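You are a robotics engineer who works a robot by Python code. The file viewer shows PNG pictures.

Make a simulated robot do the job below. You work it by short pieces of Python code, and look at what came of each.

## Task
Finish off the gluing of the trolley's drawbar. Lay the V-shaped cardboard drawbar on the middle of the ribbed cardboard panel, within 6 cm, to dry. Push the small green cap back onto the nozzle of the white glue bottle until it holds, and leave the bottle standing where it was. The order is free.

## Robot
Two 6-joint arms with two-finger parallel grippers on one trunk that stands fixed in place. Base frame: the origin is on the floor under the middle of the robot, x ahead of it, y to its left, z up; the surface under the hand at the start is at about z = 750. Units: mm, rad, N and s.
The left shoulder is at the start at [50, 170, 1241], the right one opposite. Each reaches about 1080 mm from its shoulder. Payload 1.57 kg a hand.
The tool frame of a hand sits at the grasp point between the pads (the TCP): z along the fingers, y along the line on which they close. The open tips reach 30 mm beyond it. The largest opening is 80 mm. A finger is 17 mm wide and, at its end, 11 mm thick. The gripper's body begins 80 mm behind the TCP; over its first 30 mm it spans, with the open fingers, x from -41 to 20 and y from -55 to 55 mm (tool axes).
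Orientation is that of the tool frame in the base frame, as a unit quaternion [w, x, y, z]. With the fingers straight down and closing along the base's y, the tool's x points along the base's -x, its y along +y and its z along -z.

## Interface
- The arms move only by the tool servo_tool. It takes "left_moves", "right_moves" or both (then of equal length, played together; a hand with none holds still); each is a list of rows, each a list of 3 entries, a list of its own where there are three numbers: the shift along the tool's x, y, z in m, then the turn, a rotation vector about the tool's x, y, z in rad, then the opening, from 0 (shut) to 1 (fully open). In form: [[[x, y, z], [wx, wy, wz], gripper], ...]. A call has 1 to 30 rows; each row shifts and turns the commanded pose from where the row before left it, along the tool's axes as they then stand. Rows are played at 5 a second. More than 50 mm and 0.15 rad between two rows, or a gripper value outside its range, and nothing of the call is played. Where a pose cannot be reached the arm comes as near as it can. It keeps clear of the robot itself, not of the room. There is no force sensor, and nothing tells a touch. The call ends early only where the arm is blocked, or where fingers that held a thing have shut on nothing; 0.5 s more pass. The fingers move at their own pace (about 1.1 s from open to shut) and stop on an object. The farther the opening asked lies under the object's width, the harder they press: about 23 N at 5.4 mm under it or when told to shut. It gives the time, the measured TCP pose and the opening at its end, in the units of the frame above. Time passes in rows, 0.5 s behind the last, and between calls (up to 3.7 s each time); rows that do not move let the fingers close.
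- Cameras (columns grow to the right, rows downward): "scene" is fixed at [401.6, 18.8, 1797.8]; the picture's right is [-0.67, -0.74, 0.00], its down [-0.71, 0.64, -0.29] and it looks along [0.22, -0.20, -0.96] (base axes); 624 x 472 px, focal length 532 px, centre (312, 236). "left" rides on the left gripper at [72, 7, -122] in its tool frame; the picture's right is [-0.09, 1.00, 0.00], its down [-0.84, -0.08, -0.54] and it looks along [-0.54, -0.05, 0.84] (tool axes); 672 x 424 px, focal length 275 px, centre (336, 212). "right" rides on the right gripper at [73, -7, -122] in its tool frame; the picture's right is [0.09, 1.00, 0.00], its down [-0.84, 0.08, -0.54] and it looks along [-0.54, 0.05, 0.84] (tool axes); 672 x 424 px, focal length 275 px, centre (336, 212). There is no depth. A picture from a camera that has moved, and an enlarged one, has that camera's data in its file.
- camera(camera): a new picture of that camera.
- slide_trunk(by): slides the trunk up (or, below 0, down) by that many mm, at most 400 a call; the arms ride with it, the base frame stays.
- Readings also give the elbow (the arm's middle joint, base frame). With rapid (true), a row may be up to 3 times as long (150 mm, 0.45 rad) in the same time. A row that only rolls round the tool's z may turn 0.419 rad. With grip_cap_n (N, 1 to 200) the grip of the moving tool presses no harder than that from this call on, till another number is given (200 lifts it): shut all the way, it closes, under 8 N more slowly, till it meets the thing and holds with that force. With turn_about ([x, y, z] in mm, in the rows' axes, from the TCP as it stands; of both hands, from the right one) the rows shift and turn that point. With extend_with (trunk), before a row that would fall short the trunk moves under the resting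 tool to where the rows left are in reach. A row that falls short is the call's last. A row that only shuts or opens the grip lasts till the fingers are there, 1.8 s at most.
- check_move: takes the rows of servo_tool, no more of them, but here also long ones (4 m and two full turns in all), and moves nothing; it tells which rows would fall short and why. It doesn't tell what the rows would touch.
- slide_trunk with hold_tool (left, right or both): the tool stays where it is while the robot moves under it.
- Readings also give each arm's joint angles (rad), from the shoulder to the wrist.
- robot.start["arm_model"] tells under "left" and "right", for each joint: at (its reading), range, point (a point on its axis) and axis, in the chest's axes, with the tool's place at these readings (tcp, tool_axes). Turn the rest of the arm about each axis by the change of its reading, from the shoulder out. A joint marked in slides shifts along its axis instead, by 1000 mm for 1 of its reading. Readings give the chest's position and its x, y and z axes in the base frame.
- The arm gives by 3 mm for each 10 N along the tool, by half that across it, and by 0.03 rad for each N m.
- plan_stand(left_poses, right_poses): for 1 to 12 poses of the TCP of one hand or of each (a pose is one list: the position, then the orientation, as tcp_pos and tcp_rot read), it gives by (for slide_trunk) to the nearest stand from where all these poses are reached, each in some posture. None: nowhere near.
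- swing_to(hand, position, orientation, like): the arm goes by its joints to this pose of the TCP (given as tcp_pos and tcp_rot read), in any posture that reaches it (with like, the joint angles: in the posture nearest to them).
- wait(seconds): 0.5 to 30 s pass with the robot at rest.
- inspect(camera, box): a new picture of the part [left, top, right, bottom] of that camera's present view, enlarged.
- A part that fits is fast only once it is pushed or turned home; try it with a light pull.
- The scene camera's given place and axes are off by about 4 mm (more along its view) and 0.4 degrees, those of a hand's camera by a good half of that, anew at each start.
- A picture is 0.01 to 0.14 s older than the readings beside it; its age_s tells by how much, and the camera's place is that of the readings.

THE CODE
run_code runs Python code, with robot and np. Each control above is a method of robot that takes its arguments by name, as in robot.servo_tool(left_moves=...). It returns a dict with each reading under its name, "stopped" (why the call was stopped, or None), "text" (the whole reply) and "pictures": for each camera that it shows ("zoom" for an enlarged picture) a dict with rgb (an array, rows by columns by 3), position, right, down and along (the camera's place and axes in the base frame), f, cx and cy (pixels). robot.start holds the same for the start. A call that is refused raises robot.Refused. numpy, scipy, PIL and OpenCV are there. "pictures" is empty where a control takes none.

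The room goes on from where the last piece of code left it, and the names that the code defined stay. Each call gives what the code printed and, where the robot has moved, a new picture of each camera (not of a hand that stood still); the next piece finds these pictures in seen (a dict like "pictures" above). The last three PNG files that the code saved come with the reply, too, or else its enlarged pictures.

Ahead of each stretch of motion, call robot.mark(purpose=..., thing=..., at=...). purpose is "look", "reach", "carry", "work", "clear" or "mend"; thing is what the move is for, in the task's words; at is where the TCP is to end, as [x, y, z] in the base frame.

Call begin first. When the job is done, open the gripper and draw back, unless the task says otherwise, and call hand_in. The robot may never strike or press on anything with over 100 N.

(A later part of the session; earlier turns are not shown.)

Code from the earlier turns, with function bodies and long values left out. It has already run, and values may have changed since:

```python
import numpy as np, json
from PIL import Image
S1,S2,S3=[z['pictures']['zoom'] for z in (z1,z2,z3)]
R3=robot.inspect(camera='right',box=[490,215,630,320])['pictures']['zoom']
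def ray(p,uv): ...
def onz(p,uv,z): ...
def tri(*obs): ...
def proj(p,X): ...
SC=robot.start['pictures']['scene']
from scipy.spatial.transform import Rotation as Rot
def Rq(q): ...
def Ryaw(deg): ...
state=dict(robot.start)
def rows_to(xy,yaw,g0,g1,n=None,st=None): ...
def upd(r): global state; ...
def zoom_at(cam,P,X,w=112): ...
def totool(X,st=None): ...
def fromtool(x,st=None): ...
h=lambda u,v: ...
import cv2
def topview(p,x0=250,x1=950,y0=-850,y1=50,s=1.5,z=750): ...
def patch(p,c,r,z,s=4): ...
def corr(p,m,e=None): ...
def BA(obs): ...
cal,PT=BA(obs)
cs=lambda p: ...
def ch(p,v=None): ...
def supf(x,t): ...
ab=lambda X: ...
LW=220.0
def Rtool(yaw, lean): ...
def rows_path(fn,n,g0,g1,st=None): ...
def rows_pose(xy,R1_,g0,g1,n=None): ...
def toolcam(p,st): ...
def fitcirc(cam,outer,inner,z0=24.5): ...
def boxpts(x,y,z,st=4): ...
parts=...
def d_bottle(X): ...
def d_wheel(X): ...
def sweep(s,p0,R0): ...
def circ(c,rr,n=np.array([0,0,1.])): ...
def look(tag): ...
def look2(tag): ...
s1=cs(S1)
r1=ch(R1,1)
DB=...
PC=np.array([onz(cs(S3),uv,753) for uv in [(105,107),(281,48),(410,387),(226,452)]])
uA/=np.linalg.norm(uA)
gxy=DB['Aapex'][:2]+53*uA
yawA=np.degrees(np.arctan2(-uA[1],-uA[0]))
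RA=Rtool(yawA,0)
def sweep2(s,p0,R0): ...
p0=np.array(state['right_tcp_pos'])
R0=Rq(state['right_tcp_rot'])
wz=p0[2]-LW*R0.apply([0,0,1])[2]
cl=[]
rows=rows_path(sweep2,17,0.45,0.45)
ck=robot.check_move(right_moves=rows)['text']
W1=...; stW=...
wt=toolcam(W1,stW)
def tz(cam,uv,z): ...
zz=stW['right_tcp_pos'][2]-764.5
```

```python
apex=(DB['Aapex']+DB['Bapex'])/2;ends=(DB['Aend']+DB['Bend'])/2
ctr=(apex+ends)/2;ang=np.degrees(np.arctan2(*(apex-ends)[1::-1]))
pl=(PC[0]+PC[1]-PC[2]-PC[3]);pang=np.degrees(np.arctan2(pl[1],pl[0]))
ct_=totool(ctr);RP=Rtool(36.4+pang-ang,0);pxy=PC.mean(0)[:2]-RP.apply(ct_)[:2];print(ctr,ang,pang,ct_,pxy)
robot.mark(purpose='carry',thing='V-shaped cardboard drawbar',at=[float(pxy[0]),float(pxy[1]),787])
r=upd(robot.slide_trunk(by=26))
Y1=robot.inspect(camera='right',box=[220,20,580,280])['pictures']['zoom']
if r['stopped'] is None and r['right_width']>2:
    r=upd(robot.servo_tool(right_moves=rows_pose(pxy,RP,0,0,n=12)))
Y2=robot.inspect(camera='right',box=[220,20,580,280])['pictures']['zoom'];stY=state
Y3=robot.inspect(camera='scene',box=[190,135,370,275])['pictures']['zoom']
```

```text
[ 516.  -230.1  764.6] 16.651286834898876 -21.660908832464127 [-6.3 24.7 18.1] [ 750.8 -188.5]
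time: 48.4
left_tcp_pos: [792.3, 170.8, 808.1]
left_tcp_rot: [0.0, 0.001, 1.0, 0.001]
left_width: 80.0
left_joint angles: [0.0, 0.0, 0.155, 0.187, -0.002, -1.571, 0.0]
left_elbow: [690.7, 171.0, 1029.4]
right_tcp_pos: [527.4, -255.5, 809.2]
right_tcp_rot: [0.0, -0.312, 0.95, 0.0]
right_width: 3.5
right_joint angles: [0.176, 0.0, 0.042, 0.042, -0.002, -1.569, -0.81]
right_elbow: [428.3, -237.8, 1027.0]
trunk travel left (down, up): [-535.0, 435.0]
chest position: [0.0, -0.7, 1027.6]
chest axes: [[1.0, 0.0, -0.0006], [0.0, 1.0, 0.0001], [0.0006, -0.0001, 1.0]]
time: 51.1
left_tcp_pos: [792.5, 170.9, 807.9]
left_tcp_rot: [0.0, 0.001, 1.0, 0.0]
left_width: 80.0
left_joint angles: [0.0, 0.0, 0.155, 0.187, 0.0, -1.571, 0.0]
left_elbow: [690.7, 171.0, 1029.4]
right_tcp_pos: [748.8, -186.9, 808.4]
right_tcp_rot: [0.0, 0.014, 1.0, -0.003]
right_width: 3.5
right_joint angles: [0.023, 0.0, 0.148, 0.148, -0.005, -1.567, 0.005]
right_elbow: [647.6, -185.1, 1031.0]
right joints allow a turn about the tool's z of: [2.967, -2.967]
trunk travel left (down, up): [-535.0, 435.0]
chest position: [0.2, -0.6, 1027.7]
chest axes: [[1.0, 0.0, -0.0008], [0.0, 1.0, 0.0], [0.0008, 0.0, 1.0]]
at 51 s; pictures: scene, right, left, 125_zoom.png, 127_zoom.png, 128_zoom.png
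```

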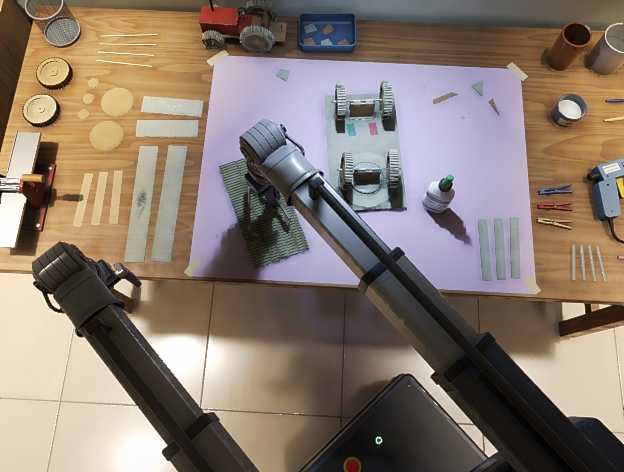

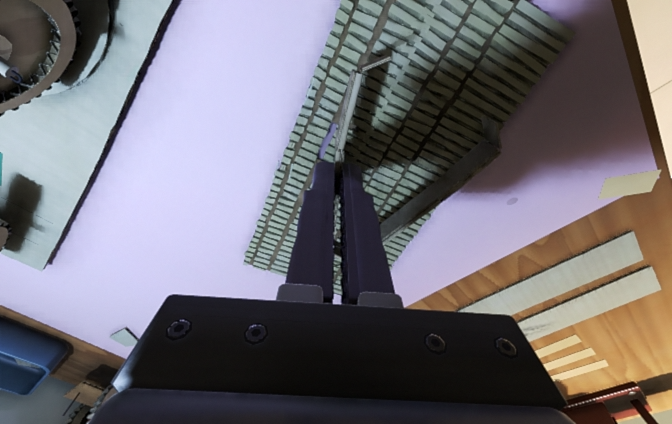

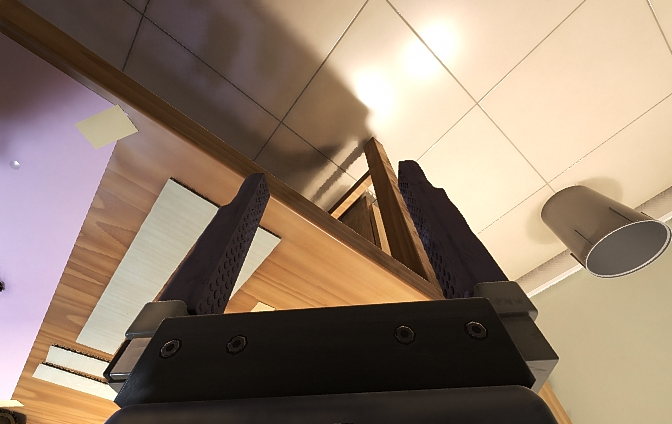

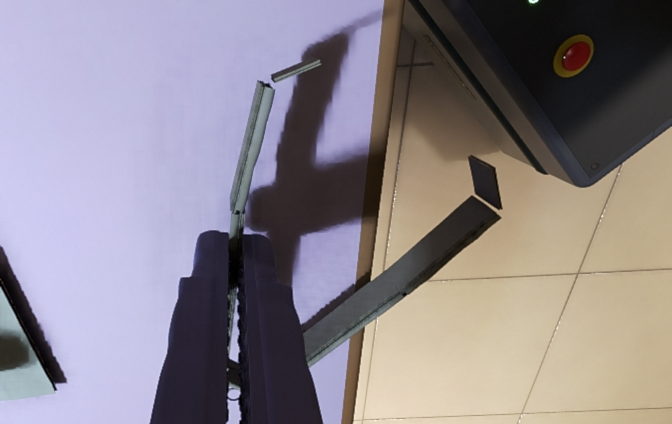

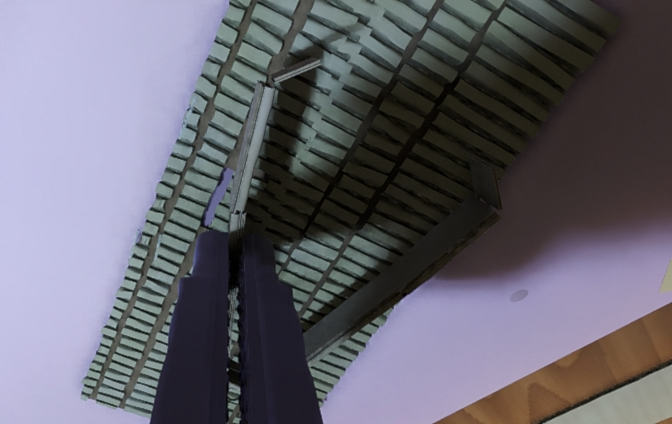

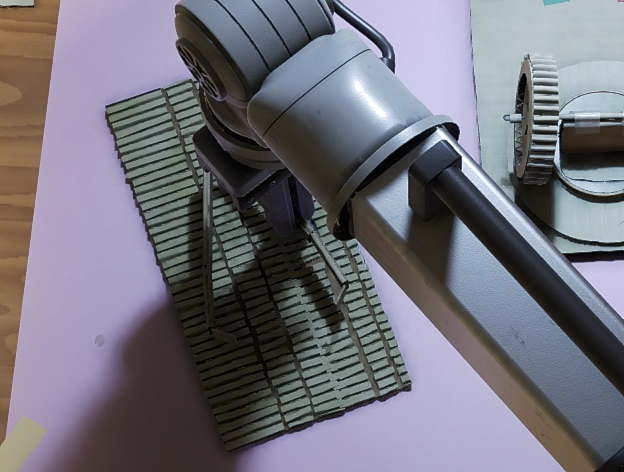

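```python
y2=ch(Y2);s3=cs(S3)
print('drop',tri((y2,(519,295)),(s3,(99,341)),(ch(R3,1),(440,310))))
print('far corner',tri((y2,(81,397)),(s3,(281,48))))
print('near corner',tri((y2,(618,24)),(s3,(226,452)),(ch(R3,1),(554,158))))
def gp(p,c,r_,z):
    im=topview(p,c[0]-r_,c[0]+r_,c[1]-r_,c[1]+r_,3,z).astype(np.float32).mean(-1);im=np.log(im+5)
    return cv2.GaussianBlur(im,(0,0),1.5)-cv2.GaussianBlur(im,(0,0),12)
Z1=robot.inspect(camera='scene',box=[235,215,320,279])['pictures']['zoom']
for c in [(690,-140),(690,-110),(705,-170)]:
    T=gp(y2,c,14,753);ob=[(y2,proj(y2,[*c,753]))];sc_=[]
    for p in (s3,ch(R3,1)):
        m=cv2.matchTemplate(gp(p,c,17,753),T,cv2.TM_CCOEFF_NORMED);_,sc,_,loc=cv2.minMaxLoc(m);sc_.append(round(sc,2))
        ob.append((p,proj(p,[c[0]+loc[0]/3-3,c[1]-(loc[1]/3-3),753])))
    print(c,sc_,tri(*ob))
```

```text
drop (array([774.1, -53.1, 748.3]), [0.6, 0.4, 0.3])
far corner (array([ 848.4, -263. ,  751.8]), [0.5, 0.5])
near corner (array([668.5, -65.6, 751.9]), [0.3, 0.1, 0.2])
(690, -140) [0.84, 0.85] (array([ 690. , -140.7,  754.3]), [0.4, 0.1, 0.3])
(690, -110) [0.81, 0.87] (array([ 690.2, -110.6,  754.1]), [0.3, 0.1, 0.3])
(705, -170) [0.5, 0.49] (array([ 705. , -170. ,  754.6]), [0.3, 0.3, 0.1])
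at 51 s; pictures: 130_zoom.png
```

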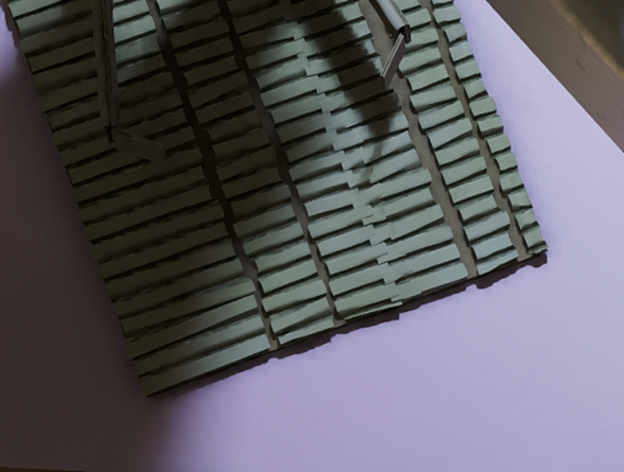

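```python
robot.mark(purpose='carry',thing='V-shaped cardboard drawbar',at=[749,-187,788.5])
r=upd(robot.slide_trunk(by=-20.3))
Z2=robot.inspect(camera='right',box=[220,20,580,280])['pictures']['zoom']
robot.mark(purpose='clear',thing='V-shaped cardboard drawbar',at=[749,-187,950])
r=robot.servo_tool(right_moves=[[[0,0,0],[0,0,0],0.42]]);print(r['right_width'])
if r['right_width']>20:
    r=upd(robot.slide_trunk(by=160))
Z0=robot.camera(camera='right')['pictures']['right']
Z3=zoom_at('right',Z0,[758,-164,760],w=330)
Z4=robot.inspect(camera='scene',box=[190,135,370,275])['pictures']['zoom']
```

```text
time: 52.1
left_tcp_pos: [792.5, 170.4, 788.6]
left_tcp_rot: [0.0, 0.001, 1.0, 0.0]
left_width: 80.0
left_joint angles: [0.0, 0.0, 0.155, 0.187, 0.0, -1.571, 0.0]
left_elbow: [692.8, 169.7, 1007.4]
right_tcp_pos: [749.2, -187.6, 788.2]
right_tcp_rot: [0.0, 0.015, 1.0, -0.002]
right_width: 3.5
right_joint angles: [0.024, 0.0, 0.148, 0.148, -0.003, -1.569, 0.005]
right_elbow: [647.5, -183.2, 1008.9]
trunk travel left (down, up): [-514.0, 456.0]
chest position: [0.7, 0.3, 1009.8]
chest axes: [[1.0, 0.0, -0.0009], [0.0, 1.0, 0.0], [0.0009, 0.0, 1.0]]
33.1
time: 55.2
left_tcp_pos: [793.2, 171.0, 949.5]
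left_tcp_rot: [0.0, 0.001, 1.0, 0.0]
left_width: 80.0
left_joint angles: [0.0, 0.0, 0.155, 0.187, 0.0, -1.571, 0.0]
left_elbow: [691.3, 165.6, 1169.0]
right_tcp_pos: [748.9, -188.3, 948.7]
right_tcp_rot: [-0.001, 0.015, 1.0, -0.002]
right_width: 33.1
right_joint angles: [0.024, 0.0, 0.148, 0.148, -0.003, -1.569, 0.005]
right_elbow: [647.3, -184.2, 1171.1]
trunk travel left (down, up): [-674.0, 296.0]
chest position: [1.0, -0.5, 1168.7]
chest axes: [[1.0, 0.0, -0.0006], [0.0, 1.0, 0.0], [0.0006, 0.0, 1.0]]
at 55 s; pictures: scene, right, left, 132_zoom.png, 136_zoom.png, 137_zoom.png
```

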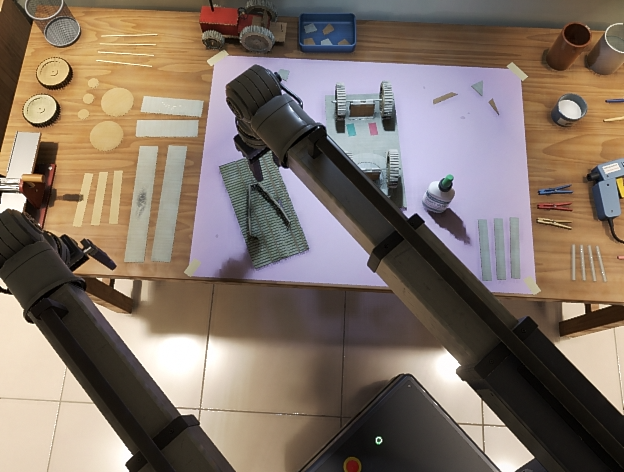

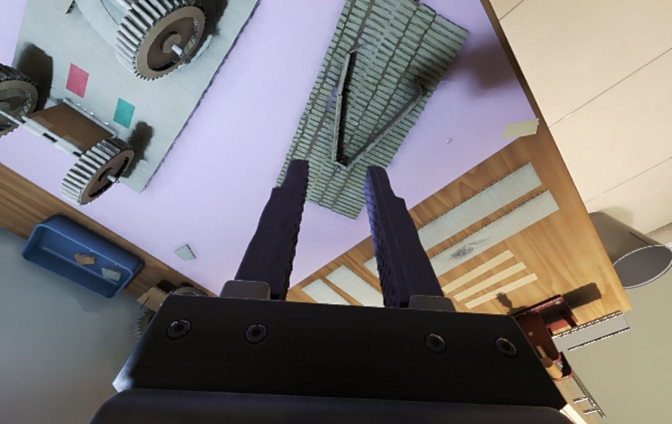

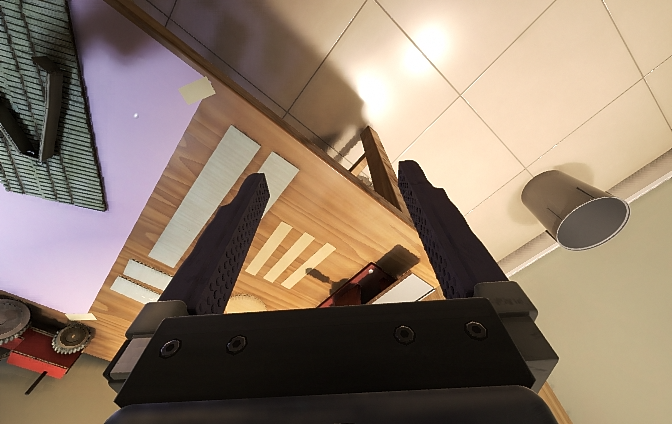

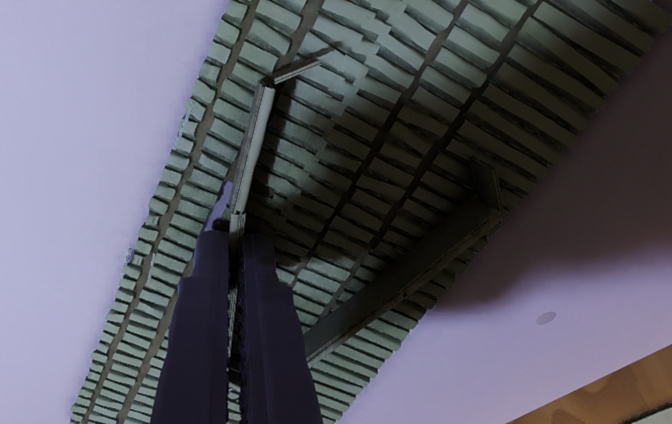

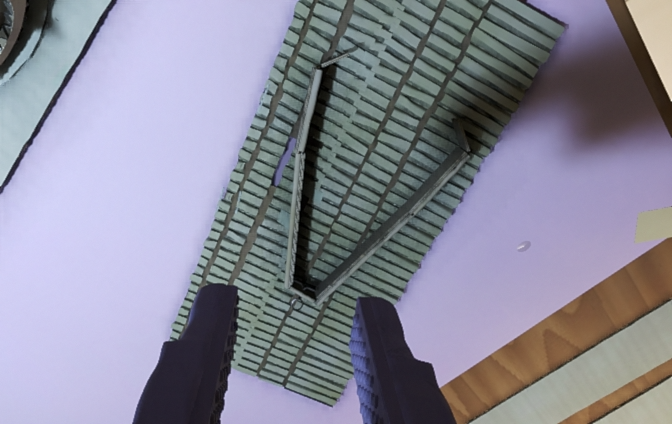

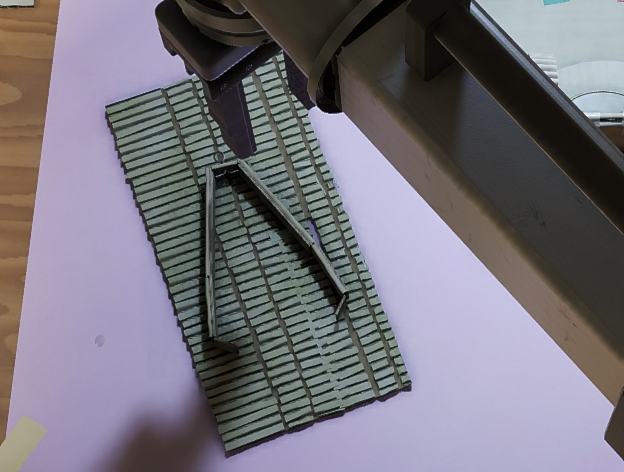

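```python
z4=cs(Z4);pts=np.array([onz(z4,uv,770) for uv in [(210,169),(240,161),(344,291),(211,338)]])
print('drawbar centre',pts.mean(0),'off middle',np.linalg.norm((pts.mean(0)-PC.mean(0))[:2]))
Z5=robot.inspect(camera='scene',box=[405,160,505,235])['pictures']['zoom']
print('cap top',onz(cs(Z5),(284,107),891),'nozzle at start',PT['tip'])
now=robot.camera(camera='scene')['pictures']['scene']['rgb']
Image.fromarray(np.vstack([np.hstack([SC['rgb'],now]),np.hstack([S2['rgb'],Z5['rgb']])])).save('final.png')
```

```text
drawbar centre [ 755.6 -161.5  770. ] off middle 3.3840072276714
cap top [ 524.9 -435.7  891. ] nozzle at start [ 526.4 -434.1  886.9]
at 55 s; pictures: final.png
```

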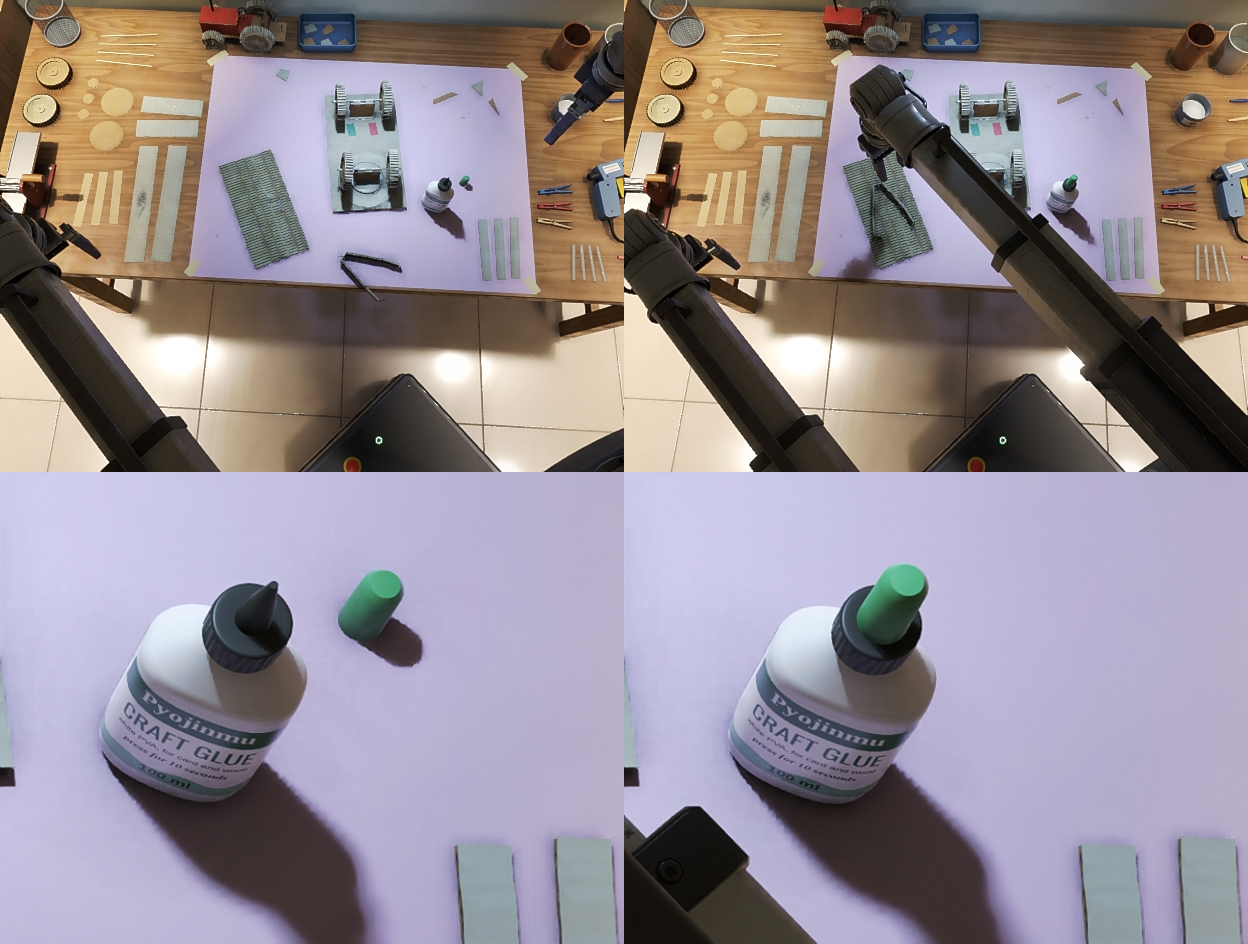

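Request:
hand_in()

```text
Handed in.
```

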